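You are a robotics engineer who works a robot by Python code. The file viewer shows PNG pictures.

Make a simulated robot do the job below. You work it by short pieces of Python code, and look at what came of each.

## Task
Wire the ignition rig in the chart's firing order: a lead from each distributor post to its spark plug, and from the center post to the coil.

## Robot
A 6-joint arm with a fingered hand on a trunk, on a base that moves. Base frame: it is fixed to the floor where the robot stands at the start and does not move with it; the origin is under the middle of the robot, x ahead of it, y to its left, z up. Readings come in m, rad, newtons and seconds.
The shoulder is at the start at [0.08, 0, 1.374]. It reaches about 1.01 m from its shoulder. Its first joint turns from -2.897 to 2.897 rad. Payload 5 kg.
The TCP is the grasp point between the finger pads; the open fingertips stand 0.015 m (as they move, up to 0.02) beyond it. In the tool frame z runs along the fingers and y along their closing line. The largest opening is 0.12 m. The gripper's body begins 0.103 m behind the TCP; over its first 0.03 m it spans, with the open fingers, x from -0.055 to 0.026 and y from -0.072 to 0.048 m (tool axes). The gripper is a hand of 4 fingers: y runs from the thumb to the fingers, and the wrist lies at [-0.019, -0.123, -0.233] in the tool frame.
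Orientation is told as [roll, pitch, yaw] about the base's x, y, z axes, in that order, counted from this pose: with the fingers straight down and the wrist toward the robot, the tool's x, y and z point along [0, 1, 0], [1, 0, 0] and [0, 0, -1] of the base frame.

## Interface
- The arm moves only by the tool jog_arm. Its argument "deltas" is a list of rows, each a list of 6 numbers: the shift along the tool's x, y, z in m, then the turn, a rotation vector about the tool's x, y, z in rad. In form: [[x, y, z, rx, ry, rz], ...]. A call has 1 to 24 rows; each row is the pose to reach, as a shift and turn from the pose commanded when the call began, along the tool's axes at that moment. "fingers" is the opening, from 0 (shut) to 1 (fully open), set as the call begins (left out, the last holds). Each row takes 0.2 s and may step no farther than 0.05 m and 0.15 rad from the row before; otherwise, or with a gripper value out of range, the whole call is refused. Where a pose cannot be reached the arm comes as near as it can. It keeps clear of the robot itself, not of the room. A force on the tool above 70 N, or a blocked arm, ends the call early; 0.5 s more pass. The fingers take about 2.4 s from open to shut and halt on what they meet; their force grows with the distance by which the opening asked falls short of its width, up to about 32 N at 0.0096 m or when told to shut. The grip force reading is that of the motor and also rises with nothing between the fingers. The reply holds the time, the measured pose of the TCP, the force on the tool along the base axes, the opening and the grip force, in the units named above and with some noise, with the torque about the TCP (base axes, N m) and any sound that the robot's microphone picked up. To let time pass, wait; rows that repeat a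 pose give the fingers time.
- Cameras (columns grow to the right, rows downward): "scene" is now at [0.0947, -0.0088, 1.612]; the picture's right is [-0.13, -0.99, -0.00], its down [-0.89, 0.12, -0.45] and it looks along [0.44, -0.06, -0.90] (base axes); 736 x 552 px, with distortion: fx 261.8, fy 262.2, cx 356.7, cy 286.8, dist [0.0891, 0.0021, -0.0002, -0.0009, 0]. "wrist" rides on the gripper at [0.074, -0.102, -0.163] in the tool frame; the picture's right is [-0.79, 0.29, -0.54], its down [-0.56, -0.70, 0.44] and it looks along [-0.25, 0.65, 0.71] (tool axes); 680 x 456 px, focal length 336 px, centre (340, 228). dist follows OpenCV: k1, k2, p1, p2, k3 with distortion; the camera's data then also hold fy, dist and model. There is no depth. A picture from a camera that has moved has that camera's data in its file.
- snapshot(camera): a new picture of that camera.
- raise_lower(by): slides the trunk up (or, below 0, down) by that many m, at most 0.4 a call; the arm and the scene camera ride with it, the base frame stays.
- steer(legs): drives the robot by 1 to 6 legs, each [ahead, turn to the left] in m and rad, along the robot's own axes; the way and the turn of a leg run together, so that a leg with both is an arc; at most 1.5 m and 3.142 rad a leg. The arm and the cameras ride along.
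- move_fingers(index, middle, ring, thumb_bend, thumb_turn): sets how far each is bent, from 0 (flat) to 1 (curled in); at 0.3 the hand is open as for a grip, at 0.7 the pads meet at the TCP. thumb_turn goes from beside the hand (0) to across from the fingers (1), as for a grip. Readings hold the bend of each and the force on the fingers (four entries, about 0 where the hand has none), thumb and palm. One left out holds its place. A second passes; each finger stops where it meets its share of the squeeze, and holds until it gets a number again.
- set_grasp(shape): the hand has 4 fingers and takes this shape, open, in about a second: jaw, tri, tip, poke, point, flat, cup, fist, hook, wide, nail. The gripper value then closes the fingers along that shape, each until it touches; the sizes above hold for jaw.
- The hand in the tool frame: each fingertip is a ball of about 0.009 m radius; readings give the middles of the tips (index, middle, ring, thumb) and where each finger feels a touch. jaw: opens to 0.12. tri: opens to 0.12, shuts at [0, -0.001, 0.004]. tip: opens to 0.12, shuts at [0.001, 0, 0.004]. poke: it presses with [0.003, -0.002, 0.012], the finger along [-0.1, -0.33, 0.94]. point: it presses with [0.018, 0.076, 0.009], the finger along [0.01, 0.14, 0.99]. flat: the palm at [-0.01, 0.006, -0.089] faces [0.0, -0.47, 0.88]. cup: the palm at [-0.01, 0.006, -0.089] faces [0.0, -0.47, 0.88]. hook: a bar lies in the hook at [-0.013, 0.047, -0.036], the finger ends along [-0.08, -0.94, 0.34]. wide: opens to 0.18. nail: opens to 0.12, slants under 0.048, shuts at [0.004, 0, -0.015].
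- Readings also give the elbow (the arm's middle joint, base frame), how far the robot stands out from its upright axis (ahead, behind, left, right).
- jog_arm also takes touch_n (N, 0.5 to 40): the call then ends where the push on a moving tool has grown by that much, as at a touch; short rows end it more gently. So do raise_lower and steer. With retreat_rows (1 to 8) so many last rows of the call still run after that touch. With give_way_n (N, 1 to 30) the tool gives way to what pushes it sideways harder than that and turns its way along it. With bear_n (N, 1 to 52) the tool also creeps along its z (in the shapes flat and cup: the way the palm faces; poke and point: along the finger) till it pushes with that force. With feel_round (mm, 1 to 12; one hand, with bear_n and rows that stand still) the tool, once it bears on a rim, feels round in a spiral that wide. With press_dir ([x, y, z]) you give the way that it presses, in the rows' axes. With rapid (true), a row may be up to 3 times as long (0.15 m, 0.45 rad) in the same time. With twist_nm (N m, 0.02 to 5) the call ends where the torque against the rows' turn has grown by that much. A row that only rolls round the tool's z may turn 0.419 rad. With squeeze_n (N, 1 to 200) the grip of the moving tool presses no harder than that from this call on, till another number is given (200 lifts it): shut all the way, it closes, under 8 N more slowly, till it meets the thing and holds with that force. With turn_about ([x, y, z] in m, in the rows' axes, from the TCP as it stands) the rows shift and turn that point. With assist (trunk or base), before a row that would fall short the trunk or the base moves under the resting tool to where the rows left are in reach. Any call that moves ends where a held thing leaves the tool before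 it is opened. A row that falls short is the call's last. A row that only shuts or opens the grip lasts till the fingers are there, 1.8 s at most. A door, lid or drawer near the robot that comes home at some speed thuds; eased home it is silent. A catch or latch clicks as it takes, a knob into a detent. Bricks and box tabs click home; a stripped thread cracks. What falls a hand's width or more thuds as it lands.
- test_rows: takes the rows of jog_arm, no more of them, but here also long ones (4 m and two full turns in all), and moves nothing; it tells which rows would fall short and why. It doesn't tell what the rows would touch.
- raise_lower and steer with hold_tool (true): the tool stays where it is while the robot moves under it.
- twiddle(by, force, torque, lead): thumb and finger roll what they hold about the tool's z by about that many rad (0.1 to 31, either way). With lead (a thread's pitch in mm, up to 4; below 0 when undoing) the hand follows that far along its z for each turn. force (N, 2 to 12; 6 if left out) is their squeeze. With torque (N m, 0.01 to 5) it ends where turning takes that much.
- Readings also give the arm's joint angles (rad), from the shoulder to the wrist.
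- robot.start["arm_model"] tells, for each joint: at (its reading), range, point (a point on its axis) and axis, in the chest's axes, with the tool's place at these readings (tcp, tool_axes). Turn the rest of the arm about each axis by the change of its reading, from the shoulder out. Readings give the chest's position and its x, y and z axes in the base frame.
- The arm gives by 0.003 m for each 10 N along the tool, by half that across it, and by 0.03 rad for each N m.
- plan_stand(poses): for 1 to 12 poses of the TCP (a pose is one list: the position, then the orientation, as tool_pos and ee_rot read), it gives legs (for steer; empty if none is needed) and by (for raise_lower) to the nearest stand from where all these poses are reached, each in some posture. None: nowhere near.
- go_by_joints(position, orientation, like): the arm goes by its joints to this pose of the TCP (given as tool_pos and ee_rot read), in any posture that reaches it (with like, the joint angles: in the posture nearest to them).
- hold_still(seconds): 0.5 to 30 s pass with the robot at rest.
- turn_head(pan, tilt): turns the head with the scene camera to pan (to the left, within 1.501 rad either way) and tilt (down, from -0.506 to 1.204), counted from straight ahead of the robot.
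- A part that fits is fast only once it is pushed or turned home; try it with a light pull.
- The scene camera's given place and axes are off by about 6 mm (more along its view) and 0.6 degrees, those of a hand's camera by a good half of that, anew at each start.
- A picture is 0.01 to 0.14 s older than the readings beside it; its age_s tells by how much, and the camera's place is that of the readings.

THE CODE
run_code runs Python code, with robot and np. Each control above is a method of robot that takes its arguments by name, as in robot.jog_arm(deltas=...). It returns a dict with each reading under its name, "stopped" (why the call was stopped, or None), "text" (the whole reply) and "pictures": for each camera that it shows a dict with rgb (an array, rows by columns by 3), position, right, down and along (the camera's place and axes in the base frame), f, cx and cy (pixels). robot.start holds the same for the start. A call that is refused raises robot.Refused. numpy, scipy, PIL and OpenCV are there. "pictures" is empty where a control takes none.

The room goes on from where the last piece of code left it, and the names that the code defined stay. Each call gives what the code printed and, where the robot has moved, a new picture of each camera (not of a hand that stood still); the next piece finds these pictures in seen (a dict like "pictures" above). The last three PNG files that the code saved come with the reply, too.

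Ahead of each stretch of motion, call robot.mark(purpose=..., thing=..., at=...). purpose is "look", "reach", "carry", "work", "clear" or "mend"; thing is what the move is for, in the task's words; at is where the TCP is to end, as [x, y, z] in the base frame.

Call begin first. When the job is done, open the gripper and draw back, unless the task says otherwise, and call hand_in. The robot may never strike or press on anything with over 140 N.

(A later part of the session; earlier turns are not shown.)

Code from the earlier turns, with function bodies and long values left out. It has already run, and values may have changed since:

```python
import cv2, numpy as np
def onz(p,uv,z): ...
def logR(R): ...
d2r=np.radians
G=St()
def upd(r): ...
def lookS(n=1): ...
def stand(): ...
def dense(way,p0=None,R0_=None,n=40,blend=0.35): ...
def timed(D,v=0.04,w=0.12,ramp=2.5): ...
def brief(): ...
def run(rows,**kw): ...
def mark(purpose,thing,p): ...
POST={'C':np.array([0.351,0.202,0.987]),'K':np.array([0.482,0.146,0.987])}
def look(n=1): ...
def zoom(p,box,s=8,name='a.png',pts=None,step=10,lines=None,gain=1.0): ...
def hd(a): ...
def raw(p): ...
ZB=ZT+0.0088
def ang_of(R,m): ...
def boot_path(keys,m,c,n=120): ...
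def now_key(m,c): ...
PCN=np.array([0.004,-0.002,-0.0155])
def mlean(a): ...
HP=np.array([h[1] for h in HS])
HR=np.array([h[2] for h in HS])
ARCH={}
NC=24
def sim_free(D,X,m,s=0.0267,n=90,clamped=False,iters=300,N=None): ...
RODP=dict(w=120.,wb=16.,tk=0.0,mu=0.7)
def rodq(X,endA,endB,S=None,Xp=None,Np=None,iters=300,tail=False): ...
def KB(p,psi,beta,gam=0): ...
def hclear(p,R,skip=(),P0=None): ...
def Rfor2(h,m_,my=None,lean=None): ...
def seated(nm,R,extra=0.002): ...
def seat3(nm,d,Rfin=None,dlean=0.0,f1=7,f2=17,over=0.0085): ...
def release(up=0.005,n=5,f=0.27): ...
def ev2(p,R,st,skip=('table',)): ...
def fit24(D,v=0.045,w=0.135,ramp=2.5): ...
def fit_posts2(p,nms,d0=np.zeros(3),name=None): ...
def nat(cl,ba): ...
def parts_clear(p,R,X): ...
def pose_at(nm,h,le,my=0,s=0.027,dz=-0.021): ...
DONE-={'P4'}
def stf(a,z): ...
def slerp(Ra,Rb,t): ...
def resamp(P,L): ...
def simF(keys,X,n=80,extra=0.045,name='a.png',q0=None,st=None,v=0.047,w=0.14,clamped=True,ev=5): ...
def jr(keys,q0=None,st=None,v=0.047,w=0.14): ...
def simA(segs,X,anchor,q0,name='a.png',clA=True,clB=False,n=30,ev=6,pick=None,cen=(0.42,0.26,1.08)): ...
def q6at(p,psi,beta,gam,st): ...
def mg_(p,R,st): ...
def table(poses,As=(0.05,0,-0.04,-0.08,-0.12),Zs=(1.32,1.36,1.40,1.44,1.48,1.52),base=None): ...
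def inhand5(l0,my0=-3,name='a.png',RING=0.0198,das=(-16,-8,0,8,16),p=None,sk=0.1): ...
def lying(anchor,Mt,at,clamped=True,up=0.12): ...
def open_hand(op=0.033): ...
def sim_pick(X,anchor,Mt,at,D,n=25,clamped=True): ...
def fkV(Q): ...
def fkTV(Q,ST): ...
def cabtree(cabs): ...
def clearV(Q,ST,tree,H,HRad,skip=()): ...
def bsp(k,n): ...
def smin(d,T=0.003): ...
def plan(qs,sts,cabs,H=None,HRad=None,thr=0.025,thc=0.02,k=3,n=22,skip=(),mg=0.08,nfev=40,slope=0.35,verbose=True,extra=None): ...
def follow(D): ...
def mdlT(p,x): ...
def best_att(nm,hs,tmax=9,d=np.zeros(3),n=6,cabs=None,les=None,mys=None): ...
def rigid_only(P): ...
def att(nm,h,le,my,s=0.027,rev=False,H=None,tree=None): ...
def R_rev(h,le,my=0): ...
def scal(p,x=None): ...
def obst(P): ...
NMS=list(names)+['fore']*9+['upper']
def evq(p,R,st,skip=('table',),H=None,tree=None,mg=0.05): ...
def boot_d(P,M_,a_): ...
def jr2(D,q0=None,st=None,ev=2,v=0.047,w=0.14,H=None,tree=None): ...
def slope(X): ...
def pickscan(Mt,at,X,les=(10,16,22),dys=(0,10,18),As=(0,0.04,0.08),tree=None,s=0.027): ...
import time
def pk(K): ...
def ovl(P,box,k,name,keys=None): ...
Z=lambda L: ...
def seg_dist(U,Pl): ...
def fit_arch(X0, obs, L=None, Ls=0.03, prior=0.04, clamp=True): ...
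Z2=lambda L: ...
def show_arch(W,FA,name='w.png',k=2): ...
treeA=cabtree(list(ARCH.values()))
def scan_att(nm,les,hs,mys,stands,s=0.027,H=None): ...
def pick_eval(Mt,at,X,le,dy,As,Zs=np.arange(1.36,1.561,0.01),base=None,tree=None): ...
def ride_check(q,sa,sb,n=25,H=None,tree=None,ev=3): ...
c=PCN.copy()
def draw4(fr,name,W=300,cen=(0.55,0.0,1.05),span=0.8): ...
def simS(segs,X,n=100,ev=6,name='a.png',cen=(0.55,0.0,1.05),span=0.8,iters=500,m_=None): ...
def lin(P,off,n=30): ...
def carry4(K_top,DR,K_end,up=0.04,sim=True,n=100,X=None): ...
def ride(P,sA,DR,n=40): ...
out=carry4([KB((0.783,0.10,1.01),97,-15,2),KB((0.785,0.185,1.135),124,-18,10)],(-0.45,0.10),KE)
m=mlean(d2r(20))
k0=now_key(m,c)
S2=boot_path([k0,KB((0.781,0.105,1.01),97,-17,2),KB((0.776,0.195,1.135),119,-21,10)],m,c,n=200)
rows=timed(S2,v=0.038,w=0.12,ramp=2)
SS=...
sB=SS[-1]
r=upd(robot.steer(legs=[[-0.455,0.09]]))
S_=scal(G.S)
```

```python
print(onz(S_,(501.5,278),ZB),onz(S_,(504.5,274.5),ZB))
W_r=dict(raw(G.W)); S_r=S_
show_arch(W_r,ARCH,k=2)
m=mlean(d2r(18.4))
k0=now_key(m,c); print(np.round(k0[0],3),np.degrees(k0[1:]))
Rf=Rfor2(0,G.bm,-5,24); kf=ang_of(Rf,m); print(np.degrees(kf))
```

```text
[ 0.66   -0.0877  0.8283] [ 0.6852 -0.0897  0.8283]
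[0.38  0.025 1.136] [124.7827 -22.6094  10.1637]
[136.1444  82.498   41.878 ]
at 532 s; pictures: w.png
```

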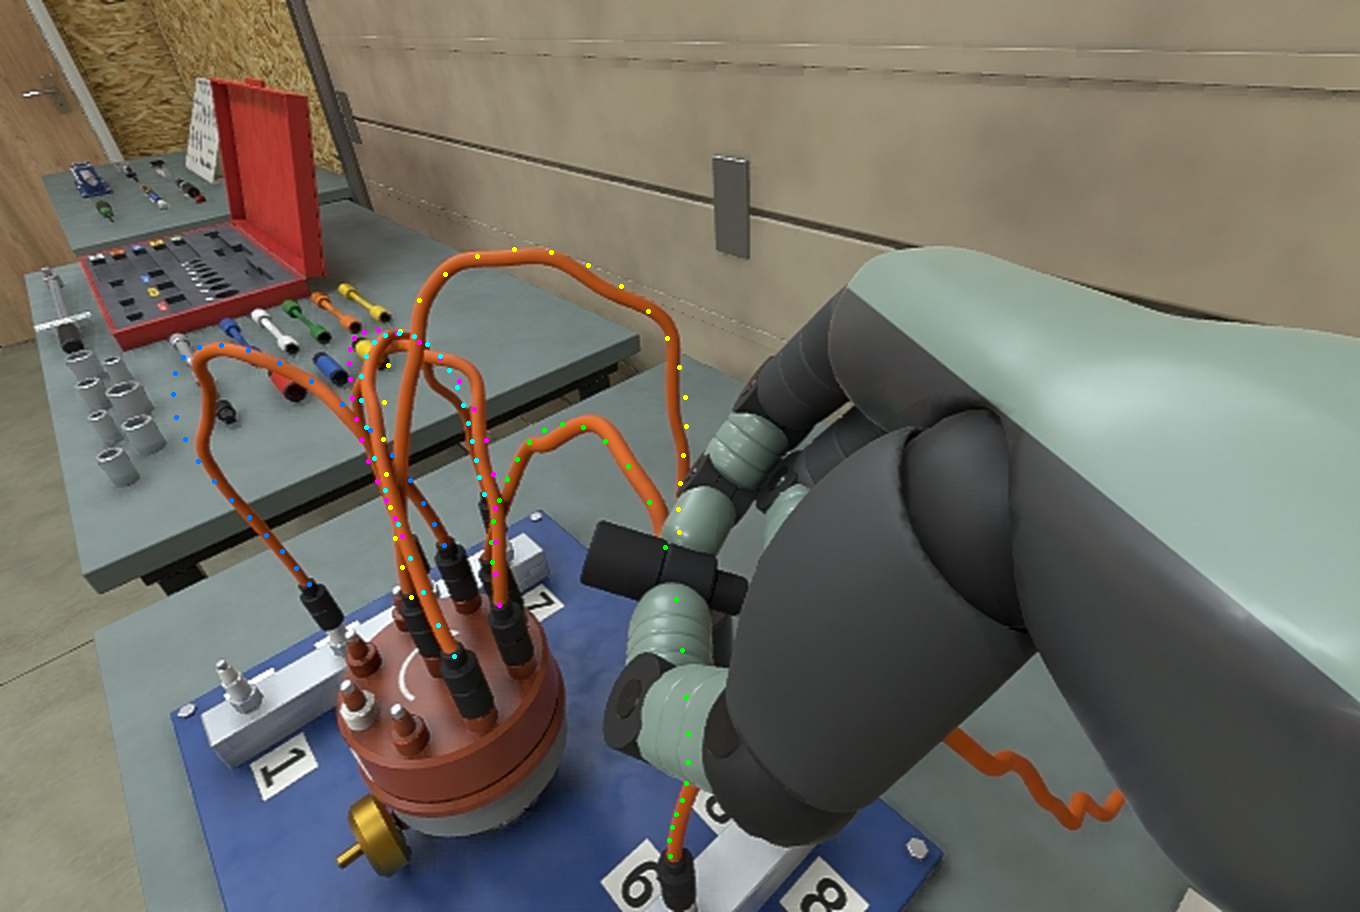

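```python
mf=Rf.T@np.array([0,0,-1.0])
k0=now_key(mf,c); print(np.degrees(k0[1:]))
KE=[k0,KB((0.345,0.0,1.085),152,-3,8),KB((0.312,0.010,1.012),172,24,6),KB((0.301,0.036,0.97),176,60,5),KB((0.3065,0.051,0.954),175,90,5)]
S4=boot_path(KE,mf,c,n=200)
print(np.degrees(np.linalg.norm(logR(S4[-1][1].T@Rf))))
cc=jr2(S4,v=0.03,w=0.12,H=HP,ev=2)
Xs=out[2][70][0].copy()
o_=simS([S4,lin(S4[-1],(0,0,-0.04))],Xs,n=45,ev=3,cen=(0.48,0.0,1.0),span=0.6)
```

```text
[128.8807 -16.1782  13.5047]
1.676833268467595e-14
rows 22 clear (0.037, 'thumb', 'P4', 21) joint margin 0.17 max step 0.18 end q [ 0.69 -0.05  1.55  1.25 -0.79 -2.63]
0 [0.378 0.023 1.134] [ 0.84  0.61  1.22  1.04 -1.61 -0.45] r 149 palm c 26 idx
2 [0.365 0.011 1.117] [ 0.85  0.66  1.11  0.99 -1.71 -0.62] r 148 palm c 23 idx
4 [0.349 0.001 1.092] [ 0.83  0.69  1.06  0.91 -1.79 -0.84] r 142 idx c 20 idx
6 [0.334 0.001 1.063] [ 0.8   0.65  1.1   0.83 -1.82 -1.05] r 118 idx c 14 mid
8 [0.32  0.005 1.034] [ 0.78  0.57  1.2   0.78 -1.79 -1.25] r 97 idx c 5 ring
10 [0.311 0.011 1.009] [ 0.76  0.45  1.35  0.75 -1.71 -1.43] r 82 idx c 15 ring
12 [0.305 0.021 0.99 ] [ 0.75  0.31  1.5   0.75 -1.56 -1.59] r 73 idx c 30 ring
14 [0.302 0.031 0.976] [ 0.74  0.19  1.6   0.78 -1.38 -1.76] r 59 idx c 47 ring
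16 [0.301 0.039 0.966] [ 0.72  0.08  1.64  0.86 -1.16 -1.99] r 49 idx c 60 ring
18 [0.303 0.046 0.958] [ 0.71 -0.01  1.62  1.02 -0.95 -2.28] r 42 idx c 63 idx
20 [0.306 0.051 0.955] [ 0.69 -0.05  1.56  1.22 -0.8  -2.59] r 38 thumb c 60 idx
21 [0.306 0.051 0.954] [ 0.69 -0.05  1.55  1.25 -0.79 -2.63] r 37 thumb c 60 idx
min: rigid 37 cable 5
[0.38  0.025 1.136] tail [ 0.618 -0.125  0.825] boot hd 65 slope -7 mom -0.0056 foot 0.008 loops 0.040 hand 0.015 ring
[0.369 0.014 1.122] tail [ 0.623 -0.126  0.825] boot hd 78 slope -8 mom -0.0032 foot 0.009 loops 0.043 hand 0.014 ring
[0.359 0.006 1.108] tail [ 0.628 -0.127  0.825] boot hd 92 slope -8 mom -0.0023 foot 0.01 loops 0.045 hand 0.014 ring
[0.349 0.001 1.092] tail [ 0.634 -0.127  0.825] boot hd 108 slope -8 mom -0.0016 chart 0.012 loops 0.046 hand 0.014 ring
[0.339 0.    1.073] tail [ 0.639 -0.127  0.825] boot hd 120 slope -8 mom -0.00072 foot 0.019 loops 0.045 hand 0.013 ring
[0.329 0.002 1.054] tail [ 0.642 -0.127  0.825] boot hd 127 slope -8 mom -0.00025 foot 0.023 loops 0.041 hand 0.013 ring
[0.321 0.005 1.034] tail [ 0.644 -0.128  0.825] boot hd 131 slope -8 mom -0.0011 foot 0.023 loops 0.036 hand 0.014 ring
[0.313 0.009 1.015] tail [ 0.646 -0.128  0.825] boot hd 134 slope -7 mom -0.003 foot 0.023 loops 0.033 hand 0.015 ring
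[0.307 0.016 0.997] tail [ 0.645 -0.128  0.828] boot hd 133 slope -0 mom -0.007 foot 0.023 loops 0.028 hand 0.018 ring
[0.303 0.026 0.983] tail [ 0.622 -0.131  0.825] boot hd 66 slope -7 mom -0.0051 foot 0.008 loops 0.021 hand 0.018 ring
[0.301 0.034 0.972] tail [ 0.61  -0.115  0.825] boot hd 8 slope -7 mom -0.0041 foot 0.008 loops 0.015 hand 0.018 ring
[0.301 0.041 0.963] tail [ 0.611 -0.099  0.828] boot hd -33 slope 0 mom -0.0052 foot 0.023 loops 0.013 hand 0.020 ring
[0.304 0.047 0.957] tail [ 0.594 -0.092  0.828] boot hd -29 slope 0 mom -0.0033 foot 0.021 loops 0.013 hand 0.020 ring
[0.306 0.051 0.948] tail [ 0.581 -0.094  0.828] boot hd -19 slope 0 mom -0.0017 foot 0.018 loops 0.017 hand 0.020 ring
[0.306 0.051 0.928] tail [ 0.58  -0.095  0.828] boot hd -17 slope -0 mom -0.00021 foot 0.019 loops 0.019 hand 0.019 ring
[0.306 0.051 0.914] tail [ 0.583 -0.113  0.828] boot hd 35 slope -0 mom -0.00051 foot 0.01 loops 0.023 hand 0.019 ring
at 532 s; pictures: a.png
```

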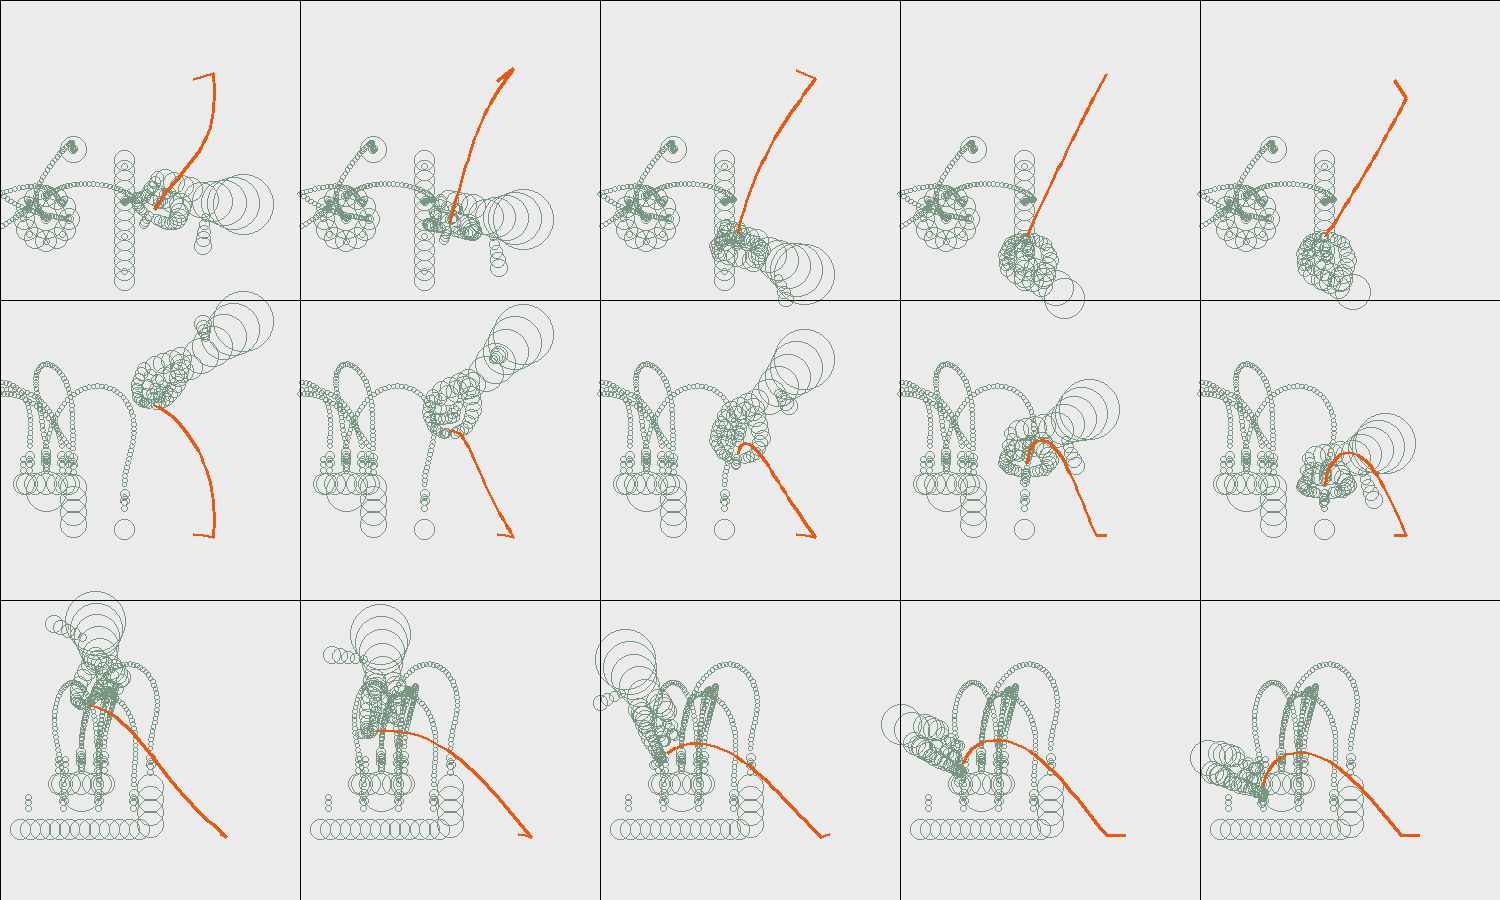

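```python
def init_free(tn,at_,m_,P=None):
    p,R=P or (G.p,G.R)
    A=p+R@(PCN-m_*(0.0425-0.0267)); dA=-(R@m_)
    B=np.array([tn[0],tn[1],0.8275])
    t_=np.linspace(0,1,NC+1)[:,None]
    X=(1-t_)**3*A+3*t_*(1-t_)**2*(A+dA*0.12)+3*t_*t_*(1-t_)*(B+(A-B)*0.25)+t_**3*B
    X=rodq(X,(A,dA),(B,None),iters=3000)[0]
    X=np.r_[X,[B+hd(at_)*0.0213+[0,0,0.0005],B+hd(at_)*0.0426+[0,0,0.0005]]]
    N=np.zeros(len(X)); N[-3:]=[20,20,12]
    return X,N
def simS(segs,X,n=100,ev=6,name='a.png',cen=(0.55,0.0,1.05),span=0.8,iters=500,m_=None,N=None):
    D=sum(segs,[])
    o_=sim_free(D,X,m if m_ is None else m_,n=n,iters=iters,clamped=True,N=N)
    for o in o_[::ev]+[o_[-1]]:
        Xc=o[0]; d=Xc[-1]-Xc[NC]; ob_=obst(Xc[2:]); ob_.pop('table')
        k=min(ob_,key=lambda k:ob_[k].min())
        ca=treeA.query(Xc)[0].min()-0.007
        pc=parts_clear(o[2],o[3],Xc[2:])
        print((o[2]+o[3]@PCN).round(3),'tail',Xc[NC].round(3),'boot hd %.0f slope %.0f'%(np.degrees(np.arctan2(d[1],d[0])),np.degrees(np.arcsin(np.clip(-d[2]/0.0426,-1,1)))),'mom %.2g'%o[4],k,round(ob_[k].min(),3),'loops %.3f'%ca,'hand %.3f %s'%tuple(pc))
    if name: draw4([o_[i] for i in (n//5,2*n//5,3*n//5,4*n//5,n-1)],name,cen=cen,span=span)
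    return o_
Xs,Ns=init_free((0.657,-0.088),d2r(0),G.bm)
print(slope(Xs[:NC+1]))
o_=simS([S4,lin(S4[-1],(0,0,-0.04))],Xs,n=45,ev=5,name=None,m_=G.bm,N=Ns)
KE2=[k0,KB((0.343,0.003,1.085),160,3,6),KB((0.308,0.018,1.015),186,30,-3),KB((0.300,0.04,0.971),190,62,-8),KB((0.3065,0.051,0.954),190,90,-10)]
S4b=boot_path(KE2,mf,c,n=200)
cc=jr2(S4b,v=0.03,w=0.125,H=HP,ev=3)
o_=simS([S4b,lin(S4b[-1],(0,0,-0.04))],Xs,n=45,ev=4,cen=(0.48,0.0,1.0),span=0.6,m_=G.bm,N=Ns)
```

```text
(np.float64(46.60598315057652), np.float64(-16.54389511054156))
[0.38  0.025 1.136] tail [ 0.645 -0.087  0.83 ] boot hd -1 slope 2 mom -0.0077 foot 0.047 loops 0.040 hand 0.014 ring
[0.363 0.008 1.113] tail [ 0.643 -0.104  0.825] boot hd 37 slope -8 mom -0.0034 foot 0.03 loops 0.043 hand 0.014 ring
[0.345 0.    1.086] tail [ 0.653 -0.11   0.825] boot hd 70 slope -8 mom -0.0024 foot 0.031 loops 0.044 hand 0.013 ring
[0.329 0.002 1.054] tail [ 0.66  -0.111  0.825] boot hd 90 slope -7 mom -0.0042 foot 0.037 loops 0.037 hand 0.014 ring
[0.316 0.008 1.022] tail [ 0.658 -0.111  0.825] boot hd 85 slope -7 mom -0.0062 foot 0.037 loops 0.030 hand 0.016 ring
[0.306 0.019 0.992] tail [ 0.644 -0.103  0.825] boot hd 37 slope -7 mom -0.0054 foot 0.036 loops 0.018 hand 0.017 ring
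[0.301 0.034 0.972] tail [ 0.635 -0.073  0.828] boot hd -32 slope -0 mom -0.006 foot 0.056 loops 0.006 hand 0.018 ring
[0.303 0.045 0.959] tail [ 0.61  -0.061  0.828] boot hd -28 slope 0 mom -0.004 foot 0.055 loops 0.001 hand 0.020 ring
[0.306 0.051 0.942] tail [ 0.592 -0.058  0.828] boot hd -22 slope -0 mom -0.00085 foot 0.054 loops 0.001 hand 0.019 ring
[0.306 0.051 0.914] tail [ 0.613 -0.044  0.828] boot hd -93 slope -0 mom -0.00049 foot 0.036 loops 0.000 hand 0.019 ring
rows 22 clear (0.037, 'thumb', 'P4', 21) joint margin 0.13 max step 0.19 end q [ 0.69 -0.05  1.55  1.25 -0.79 -2.63]
0 [0.379 0.024 1.134] [ 0.84  0.61  1.22  1.04 -1.61 -0.45] r 150 palm c 26 idx
3 [0.361 0.009 1.113] [ 0.83  0.69  1.08  0.95 -1.76 -0.73] r 154 palm c 21 idx
6 [0.341 0.003 1.082] [ 0.78  0.69  1.09  0.8  -1.85 -1.05] r 132 idx c 15 mid
9 [0.319 0.01  1.044] [ 0.72  0.59  1.24  0.68 -1.87 -1.35] r 104 idx c 6 ring
12 [0.305 0.022 1.004] [ 0.69  0.38  1.49  0.63 -1.7  -1.6 ] r 81 idx c 33 ring
15 [0.3   0.037 0.976] [ 0.69  0.16  1.66  0.69 -1.35 -1.85] r 57 idx c 56 ring
18 [0.302 0.047 0.959] [ 0.69 -0.01  1.64  0.94 -0.95 -2.24] r 42 idx c 64 idx
21 [0.306 0.051 0.954] [ 0.69 -0.05  1.55  1.25 -0.79 -2.63] r 37 thumb c 60 idx
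min: rigid 37 cable 2
[0.38  0.025 1.136] tail [ 0.645 -0.087  0.83 ] boot hd -1 slope 2 mom -0.0077 foot 0.047 loops 0.040 hand 0.014 ring
[0.366 0.012 1.119] tail [ 0.641 -0.101  0.825] boot hd 28 slope -8 mom -0.0043 foot 0.032 loops 0.042 hand 0.014 ring
[0.352 0.005 1.099] tail [ 0.644 -0.103  0.825] boot hd 38 slope -8 mom -0.0019 foot 0.033 loops 0.042 hand 0.013 ring
[0.338 0.003 1.076] tail [ 0.647 -0.105  0.825] boot hd 46 slope -8 mom -0.0028 foot 0.036 loops 0.036 hand 0.014 ring
[0.325 0.007 1.053] tail [ 0.647 -0.105  0.825] boot hd 48 slope -7 mom -0.0062 foot 0.037 loops 0.024 hand 0.016 ring
[0.312 0.014 1.028] tail [ 0.641 -0.095  0.825] boot hd 15 slope -7 mom -0.0058 foot 0.042 loops 0.010 hand 0.016 ring
[0.305 0.023 1.003] tail [ 0.645 -0.074  0.828] boot hd -43 slope -0 mom -0.007 foot 0.06 loops 0.003 hand 0.017 ring
[0.301 0.034 0.981] tail [ 0.634 -0.07   0.828] boot hd -36 slope -0 mom -0.0067 foot 0.058 loops 0.002 hand 0.019 ring
[0.3   0.043 0.967] tail [ 0.615 -0.066  0.828] boot hd -27 slope 0 mom -0.0031 foot 0.053 loops -0.000 hand 0.019 ring
[0.304 0.049 0.957] tail [ 0.604 -0.062  0.828] boot hd -25 slope 0 mom -0.0023 foot 0.053 loops 0.003 hand 0.020 ring
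[0.306 0.051 0.94 ] tail [ 0.591 -0.058  0.828] boot hd -24 slope -0 mom -0.00064 foot 0.052 loops 0.001 hand 0.019 ring
[0.306 0.051 0.914] tail [ 0.608 -0.046  0.828] boot hd -79 slope -0 mom 0.00011 foot 0.036 loops 0.001 hand 0.018 ring
[0.306 0.051 0.914] tail [ 0.608 -0.046  0.828] boot hd -79 slope -0 mom 0.00011 foot 0.036 loops 0.001 hand 0.018 ring
at 532 s; pictures: a.png
```

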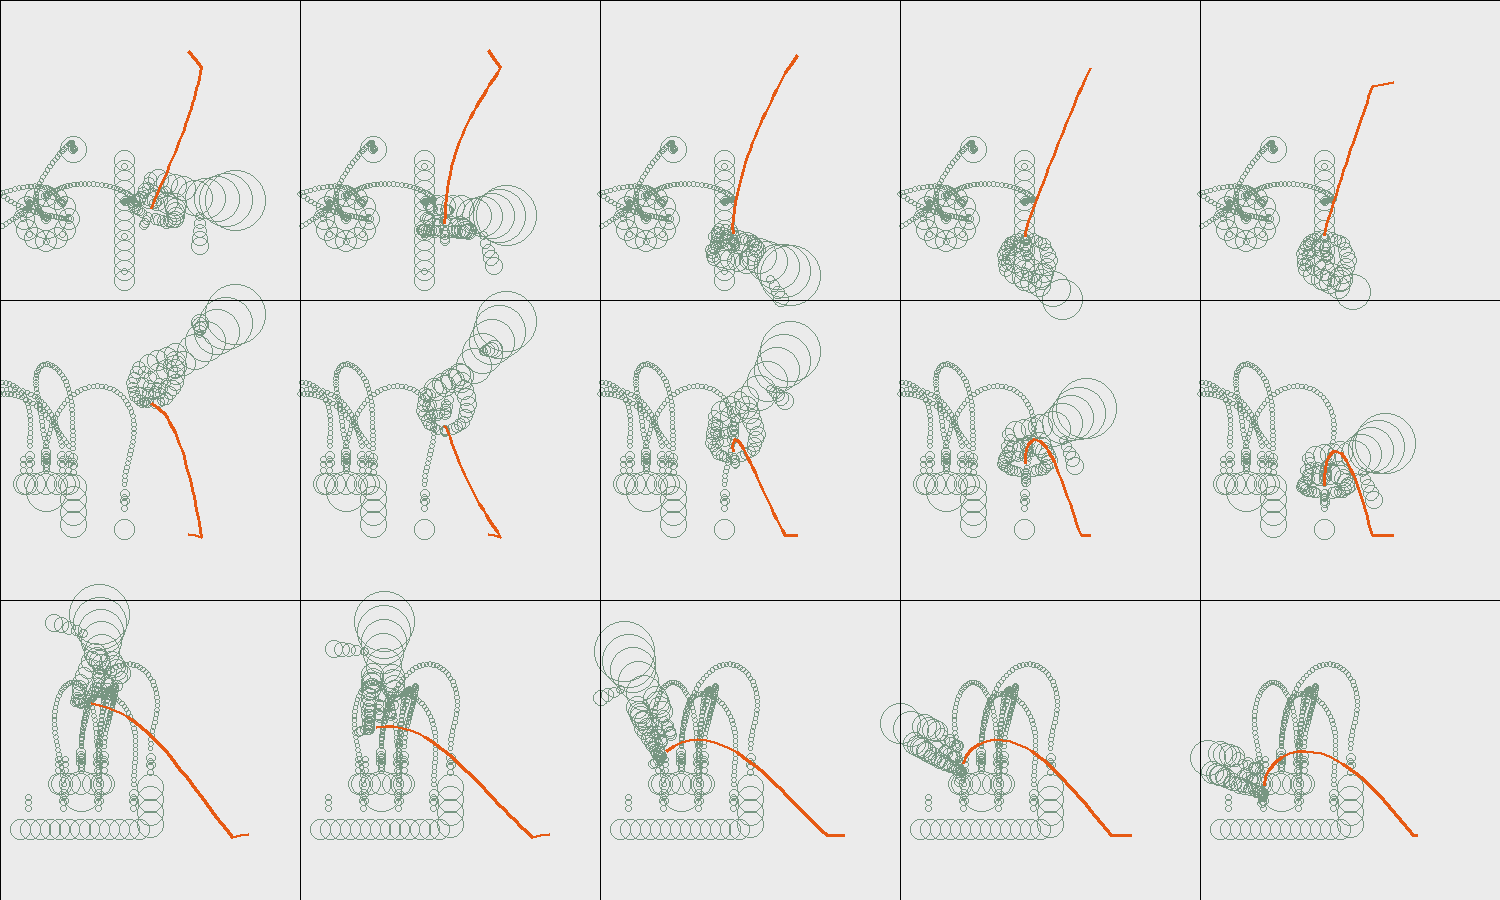

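```python
from concurrent.futures import ThreadPoolExecutor
import os; print(os.cpu_count())
def var4(mid,hov,ent,h=0,mu=0.7,pr=True):
    # mid keys in terms of the true boot axis
    mb=G.bm
    k0=now_key(mb,c)
    Rh=Rfor2(h,mb,hov[1],hov[0]); Re=Rfor2(h,mb,ent[1],ent[0]); Rv=Rfor2(h,mb,np.degrees(np.arcsin(mb[1])),np.degrees(G.ih[0]))
    T=POST['P4']; s=0.0269
    kh=list(ang_of(Rh,mb)); 
    if kh[0]<0: kh[0]+=2*np.pi
    ph_=T+[0,0,0.019]-Rh@mb*s
    S=boot_path([k0]+mid+[(ph_,)+tuple(kh)],mb,c,n=200)
    pe=T+[0,0,0.005]-Re@mb*s-Re@c; pv=T+[0,0,s-0.0205]-Rv@c
    Sd=dense([(pe,Re),(pv,Rv)],p0=S[-1][0],R0_=S[-1][1],n=30,blend=0)
    RODP['mu']=mu
    o_=sim_free(S+Sd,Xs,mb,n=50,iters=400,clamped=True,N=Ns)
    RODP['mu']=0.7
    if pr:
        print('hover',np.degrees(kh).round(0),'mu',mu,' | '.join('%.3f %.3f %.0f'%(o[0][NC][0],o[0][NC][1],np.degrees(np.arctan2(*(o[0][-1]-o[0][NC])[[1,0]]))) for o in [o_[i] for i in (10,20,28,34,39,43,46,49)]))
    return S,o_
t0=time.time()
A_=[KB((0.343,0.003,1.085),160,3,6),KB((0.308,0.018,1.015),184,26,0),KB((0.303,0.04,0.971),178,56,3)]
B_=[KB((0.340,0.010,1.095),165,12,4),KB((0.305,0.028,1.03),186,40,-3),KB((0.305,0.044,0.975),170,62,10)]
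for mid in (A_,B_):
    for hov,ent in (((33,0),(24,0)),((33,-6),(26,-6))):
        var4(mid,hov,ent)
print(time.time()-t0)
```

```text
2
hover [203.  74. -20.] mu 0.7 0.641 -0.100 26 | 0.642 -0.100 30 | 0.646 -0.074 -48 | 0.635 -0.072 -36 | 0.623 -0.070 -29 | 0.614 -0.072 -19 | 0.599 -0.065 -20 | 0.599 -0.062 -24
hover [178.  75.   2.] mu 0.7 0.640 -0.101 28 | 0.642 -0.103 35 | 0.641 -0.081 -26 | 0.637 -0.074 -38 | 0.623 -0.070 -31 | 0.612 -0.070 -22 | 0.606 -0.065 -26 | 0.604 -0.065 -25
hover [203.  74. -20.] mu 0.7 0.633 -0.091 -1 | 0.622 -0.069 -30 | 0.615 -0.055 -40 | 0.619 -0.050 -59 | 0.617 -0.051 -54 | 0.599 -0.068 -10 | 0.593 -0.067 -10 | 0.593 -0.066 -12
hover [178.  75.   2.] mu 0.7 0.633 -0.091 -0 | 0.624 -0.071 -28 | 0.615 -0.056 -41 | 0.618 -0.052 -52 | 0.618 -0.051 -54 | 0.612 -0.057 -34 | 0.608 -0.059 -28 | 0.606 -0.060 -25
79.22919774055481
at 532 s; pictures: none, as the robot has not moved
```

```python
S4,o_=var4(B_,(33,-3),(26,-3))
cc=jr2(S4,v=0.028,w=0.12,H=HP,ev=3)
rows=fit24(S4,v=0.028,w=0.12,ramp=2.2)
if cc and cc['mj']>0.05:
    r=run(rows); print(r['finger forces'])
    look(3); inhand5(18,-6)
    ovl(raw(G.W),(100,130,480,420),3.5,'w.png')
    lookS(3); S_=scal(G.S); zoom(G.S,(400,220,600,380),5,'s.png')
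```

```text
hover [191.  75. -10.] mu 0.7 0.633 -0.091 -0 | 0.623 -0.071 -29 | 0.616 -0.055 -41 | 0.621 -0.049 -63 | 0.618 -0.051 -55 | 0.605 -0.064 -19 | 0.603 -0.062 -22 | 0.603 -0.062 -23
rows 21 clear (0.037, 'thumb', 'P4', 19) joint margin 0.18 max step 0.15 end q [ 0.68  0.01  1.58  1.01 -0.89 -2.34]
0 [0.379 0.024 1.136] [ 0.84  0.61  1.23  1.03 -1.61 -0.45] r 150 palm c 26 idx
3 [0.366 0.015 1.126] [ 0.82  0.66  1.2   0.93 -1.74 -0.67] r 163 idx c 26 idx
6 [0.35  0.011 1.108] [ 0.77  0.64  1.28  0.8  -1.82 -0.94] r 146 idx c 26 idx
9 [0.33  0.012 1.082] [ 0.73  0.53  1.46  0.7  -1.82 -1.23] r 124 idx c 17 ring
12 [0.307 0.024 1.043] [ 0.7   0.36  1.63  0.67 -1.71 -1.54] r 102 idx c 39 ring
15 [0.305 0.038 0.996] [ 0.72  0.14  1.68  0.8  -1.31 -1.8 ] r 75 idx c 52 ring
18 [0.309 0.05  0.958] [ 0.69  0.01  1.61  0.98 -0.94 -2.22] r 41 thumb c 57 idx
20 [0.314 0.053 0.953] [ 0.68  0.01  1.58  1.01 -0.89 -2.34] r 37 thumb c 52 thumb
min: rigid 37 cable 17
t 536.8 p [0.3282 0.0562 0.9496] F [ 0.4  0.4 -0.3] w 0.0057 grip 30.0 stop None {'touch': [[0.0049, 0.0076, -0.0125], None, None, [0.0049, -0.0092, -0.0163]]}
[27.7, 0.0, 0.1, 0.1, 26.6, 0.0]
in hand: lean 16.2 m_y -5.4 s 0.0269 off -0.0014 y 0.0000 r 0.0085 ring 0.0198 n 30 8 M [ 0.0303 -0.0057 -0.0097] [(-20.4, [16.0, -5.0]), (-20.4, [16.0, -5.0]), (-20.3, [16.0, -5.0]), (-20.2, [16.0, -5.0]), (-20.2, [16.0, -5.0]), (-18.3, [20.0, -3.0])]
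at 537 s; pictures: scene, wrist, a.png, w.png, s.png
```

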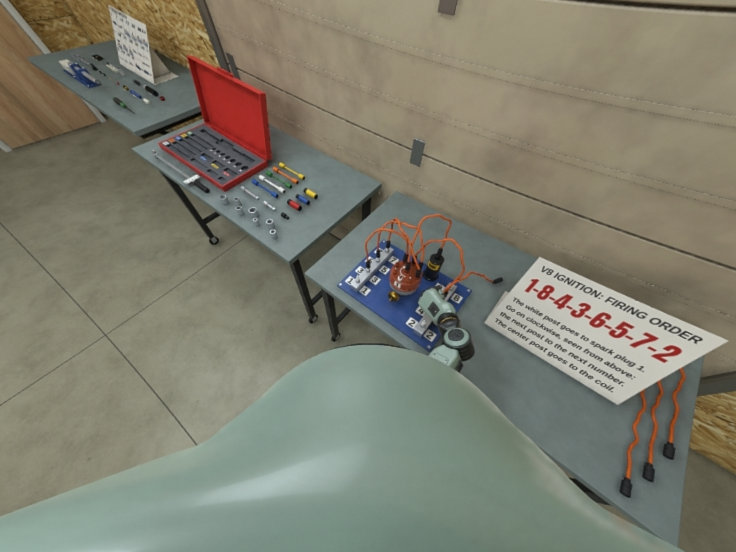

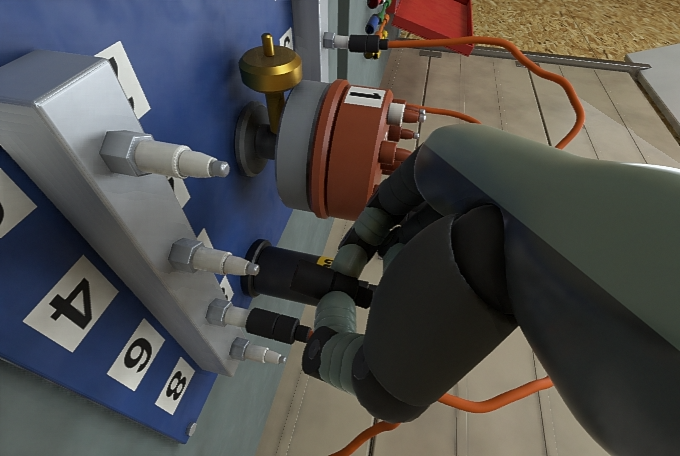

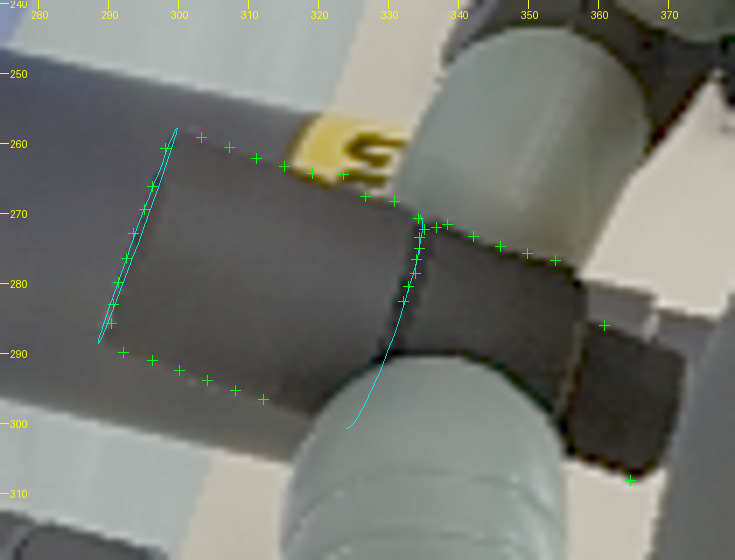

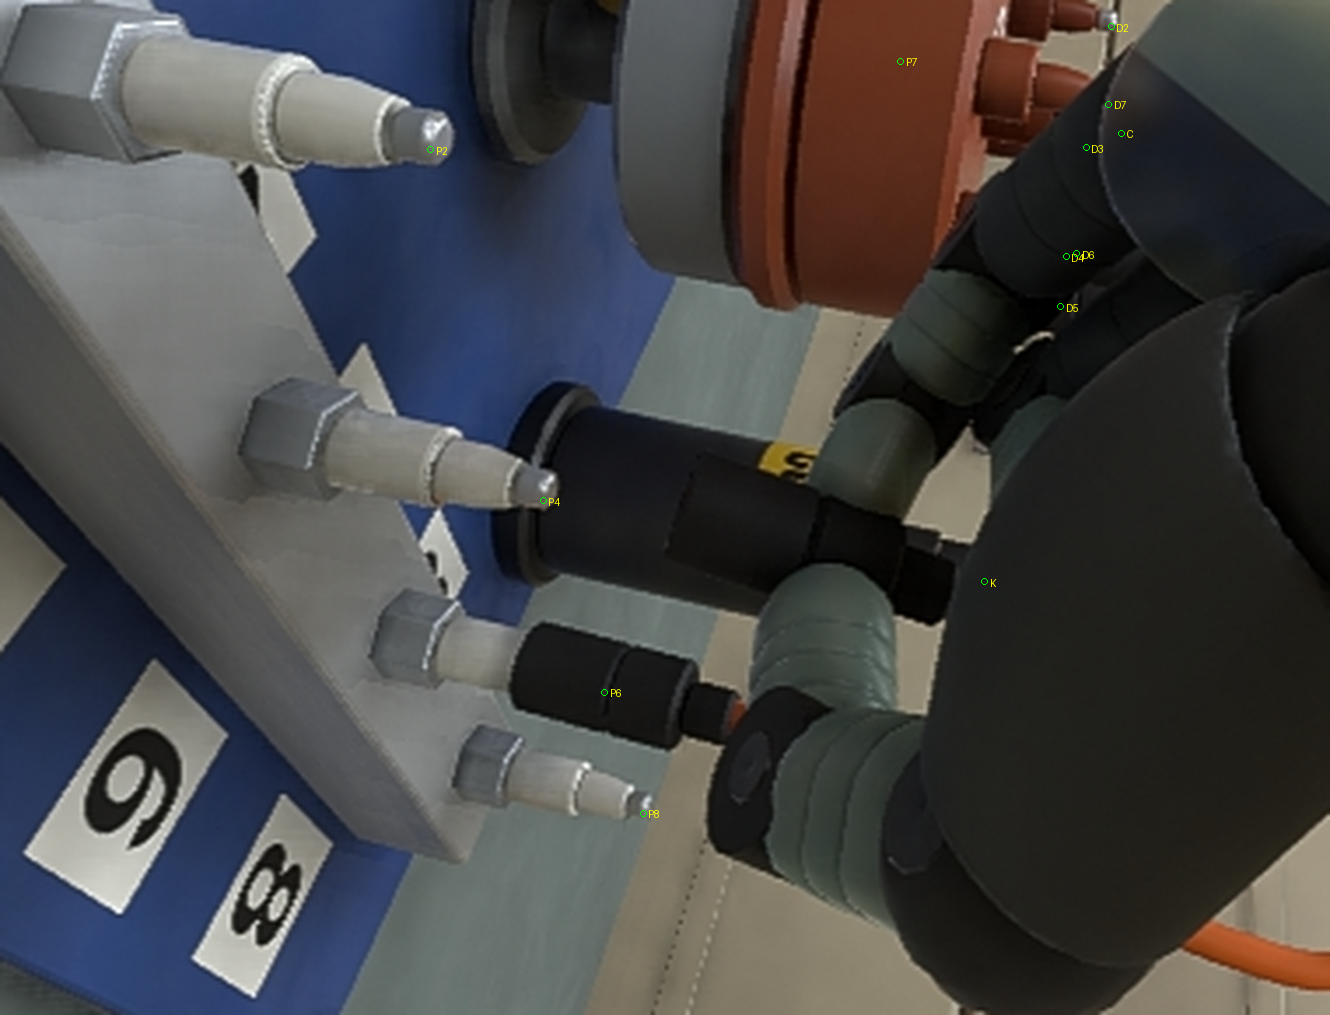

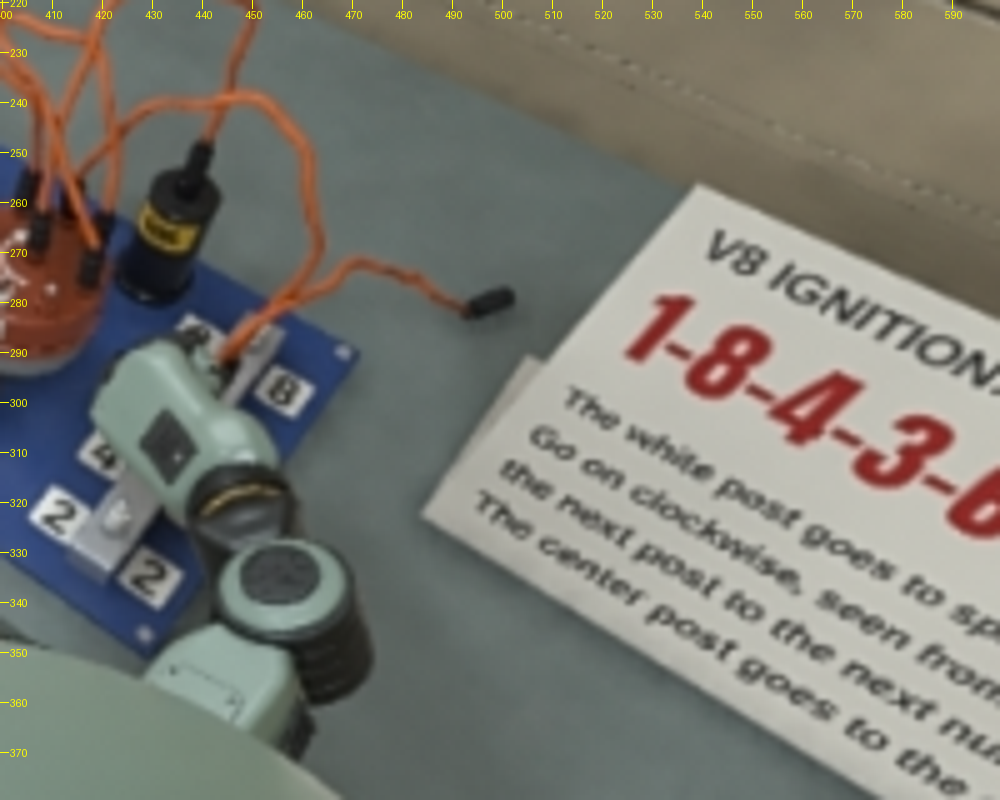

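```python
print(onz(S_,(493,282),ZB),onz(S_,(502,278.3),ZB))
d=fit_posts2(raw(G.W),['P2','P4','P8'],[0,0.002,0.001])
Rf=Rfor2(-2,G.bm,-4,24)
pf,_=seated('P4',Rf); print(hclear(pf+d,Rf,skip=['P4']), ev2(pf+d,Rf,stand(),('P4',)))
```

```text
[ 0.6189 -0.0704  0.8283] [ 0.6601 -0.0909  0.8283]
posts [-0.   1.8  0.9] posts shift [-0. -0. -0.] sd [0.3 0.2 0.3] n 75 med res 0.32
[(0.0236, 'palm', 'P2'), (0.0447, 'idx', 'railR')] q2 -0.03 q3 1.42 q6 -0.70 q7 -2.77 c (0.024, 'palm', 'P2') ar [0.062, 0.171, 0.119, 0.132, 0.091]
at 537 s; pictures: none, as the robot has not moved
```

```python
Rf=Rfor2(-2,G.bm,-3,23.5)
ok=seat3('P4',d,Rf); print(ok)
look(2); ovl(raw(G.W),(150,130,480,420),3.5,'w.png')
```

```text
mouth-post [-0.0031  0.0012  0.0208] tilt 7.7 turn 9.6
t 539.4 p [0.3259 0.0535 0.9221] F [3.  2.2 3.9] w 0.0056 grip 30.1 stop None {'touch': [[0.0059, 0.0068, -0.0134], None, None, [0.0055, -0.0079, -0.0147]]}
pinch rel [ 0.0007 -0.0017 -0.0116] F [3.  2.2 3.9]
t 541.3 p [0.3249 0.0537 0.9124] F [-0.   2.6 14.9] w 0.0062 grip 30.2 stop None {'touch': [[0.0052, 0.0077, -0.0123], None, None, [0.0035, -0.0085, -0.0161]], 'heard': 'snap'}
pinch rel [-0.0002 -0.0014 -0.0213] snap [30.0, 0.0, 0.1, 0.0, 27.3, 0.0]
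True
at 541 s; pictures: scene, wrist, w.png
```

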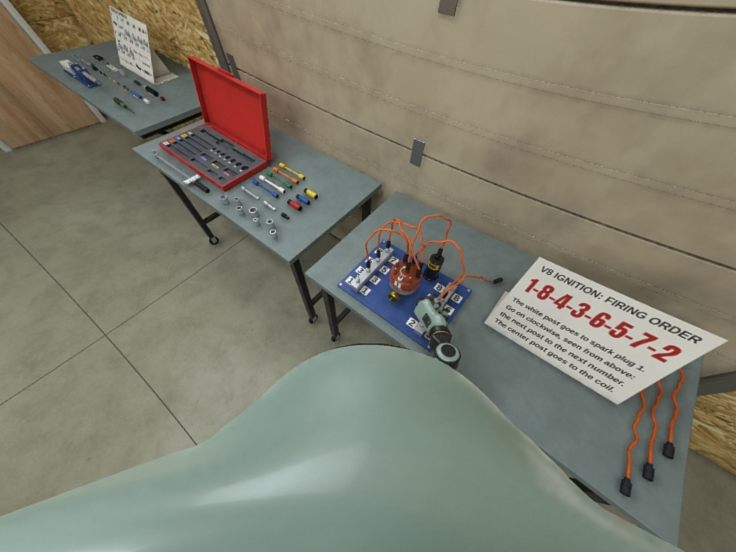

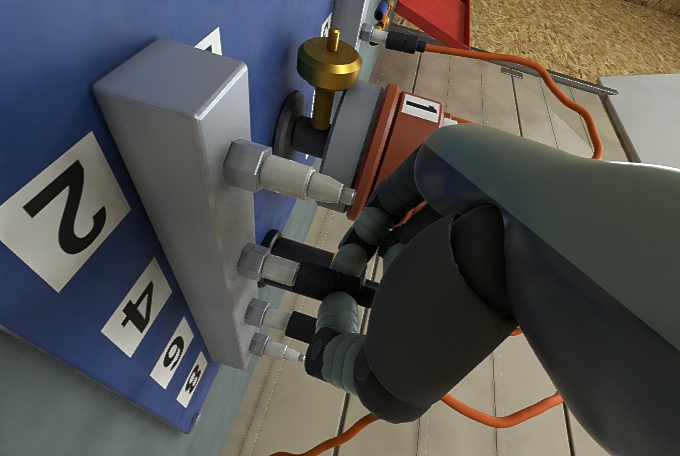

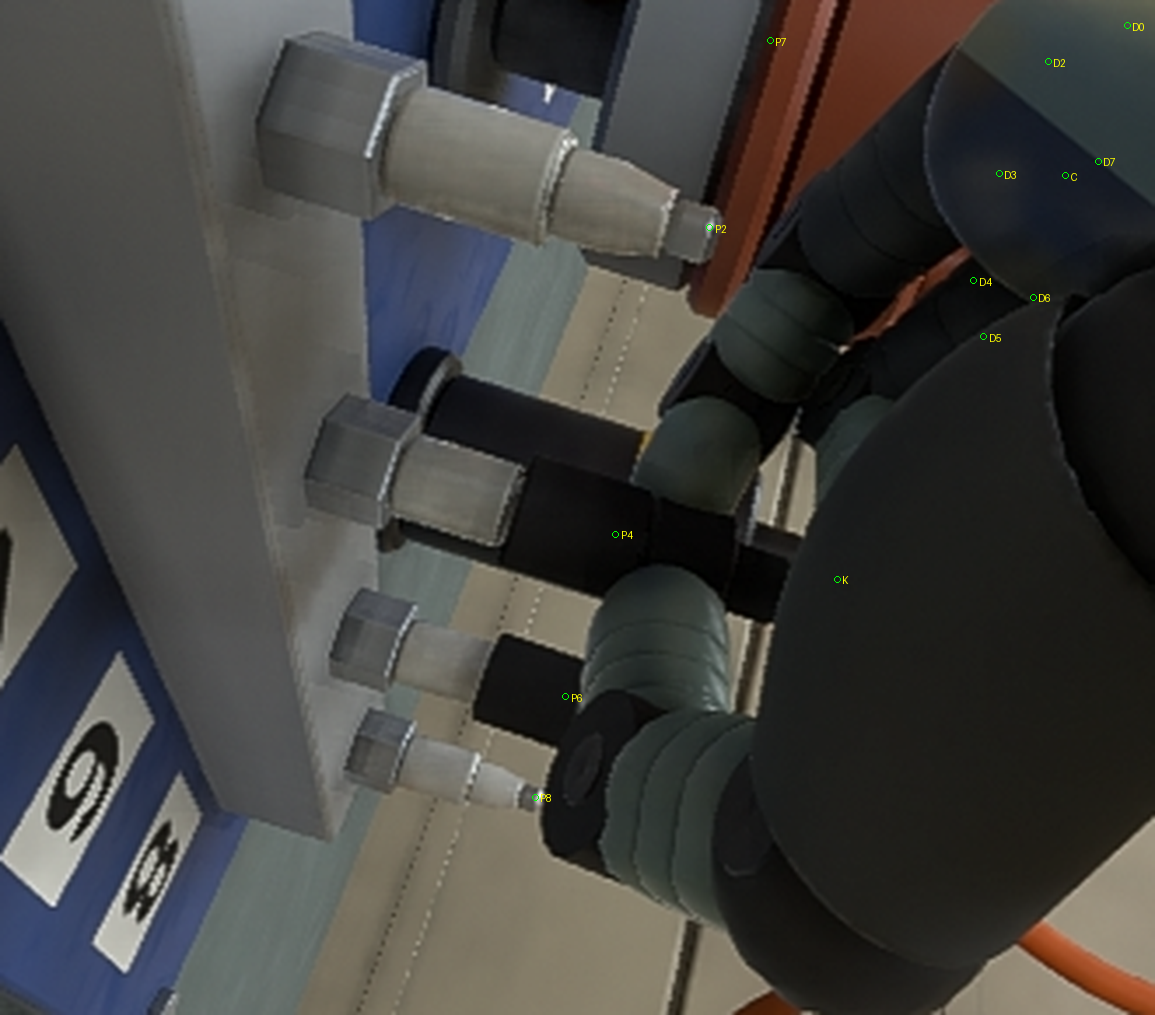

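```python
DONE.add('P4')
mark('clear','lead on spark plug 4',G.p+[0,0,0.01])
r=release(up=0.010,n=4,f=0.25)
print(r['finger forces'])
lookS(4); S_=scal(G.S); zoom(G.S,(430,245,530,325),10,'s.png')
```

```text
t 543.2 p [0.3232 0.0532 0.9166] F [-0.7 -0.7 -0.7] w 0.0305 grip 0.0 stop None {}
[0.0, 0.1, 0.1, 0.0, 0.1, 0.0]
at 543 s; pictures: scene, wrist, s.png
```

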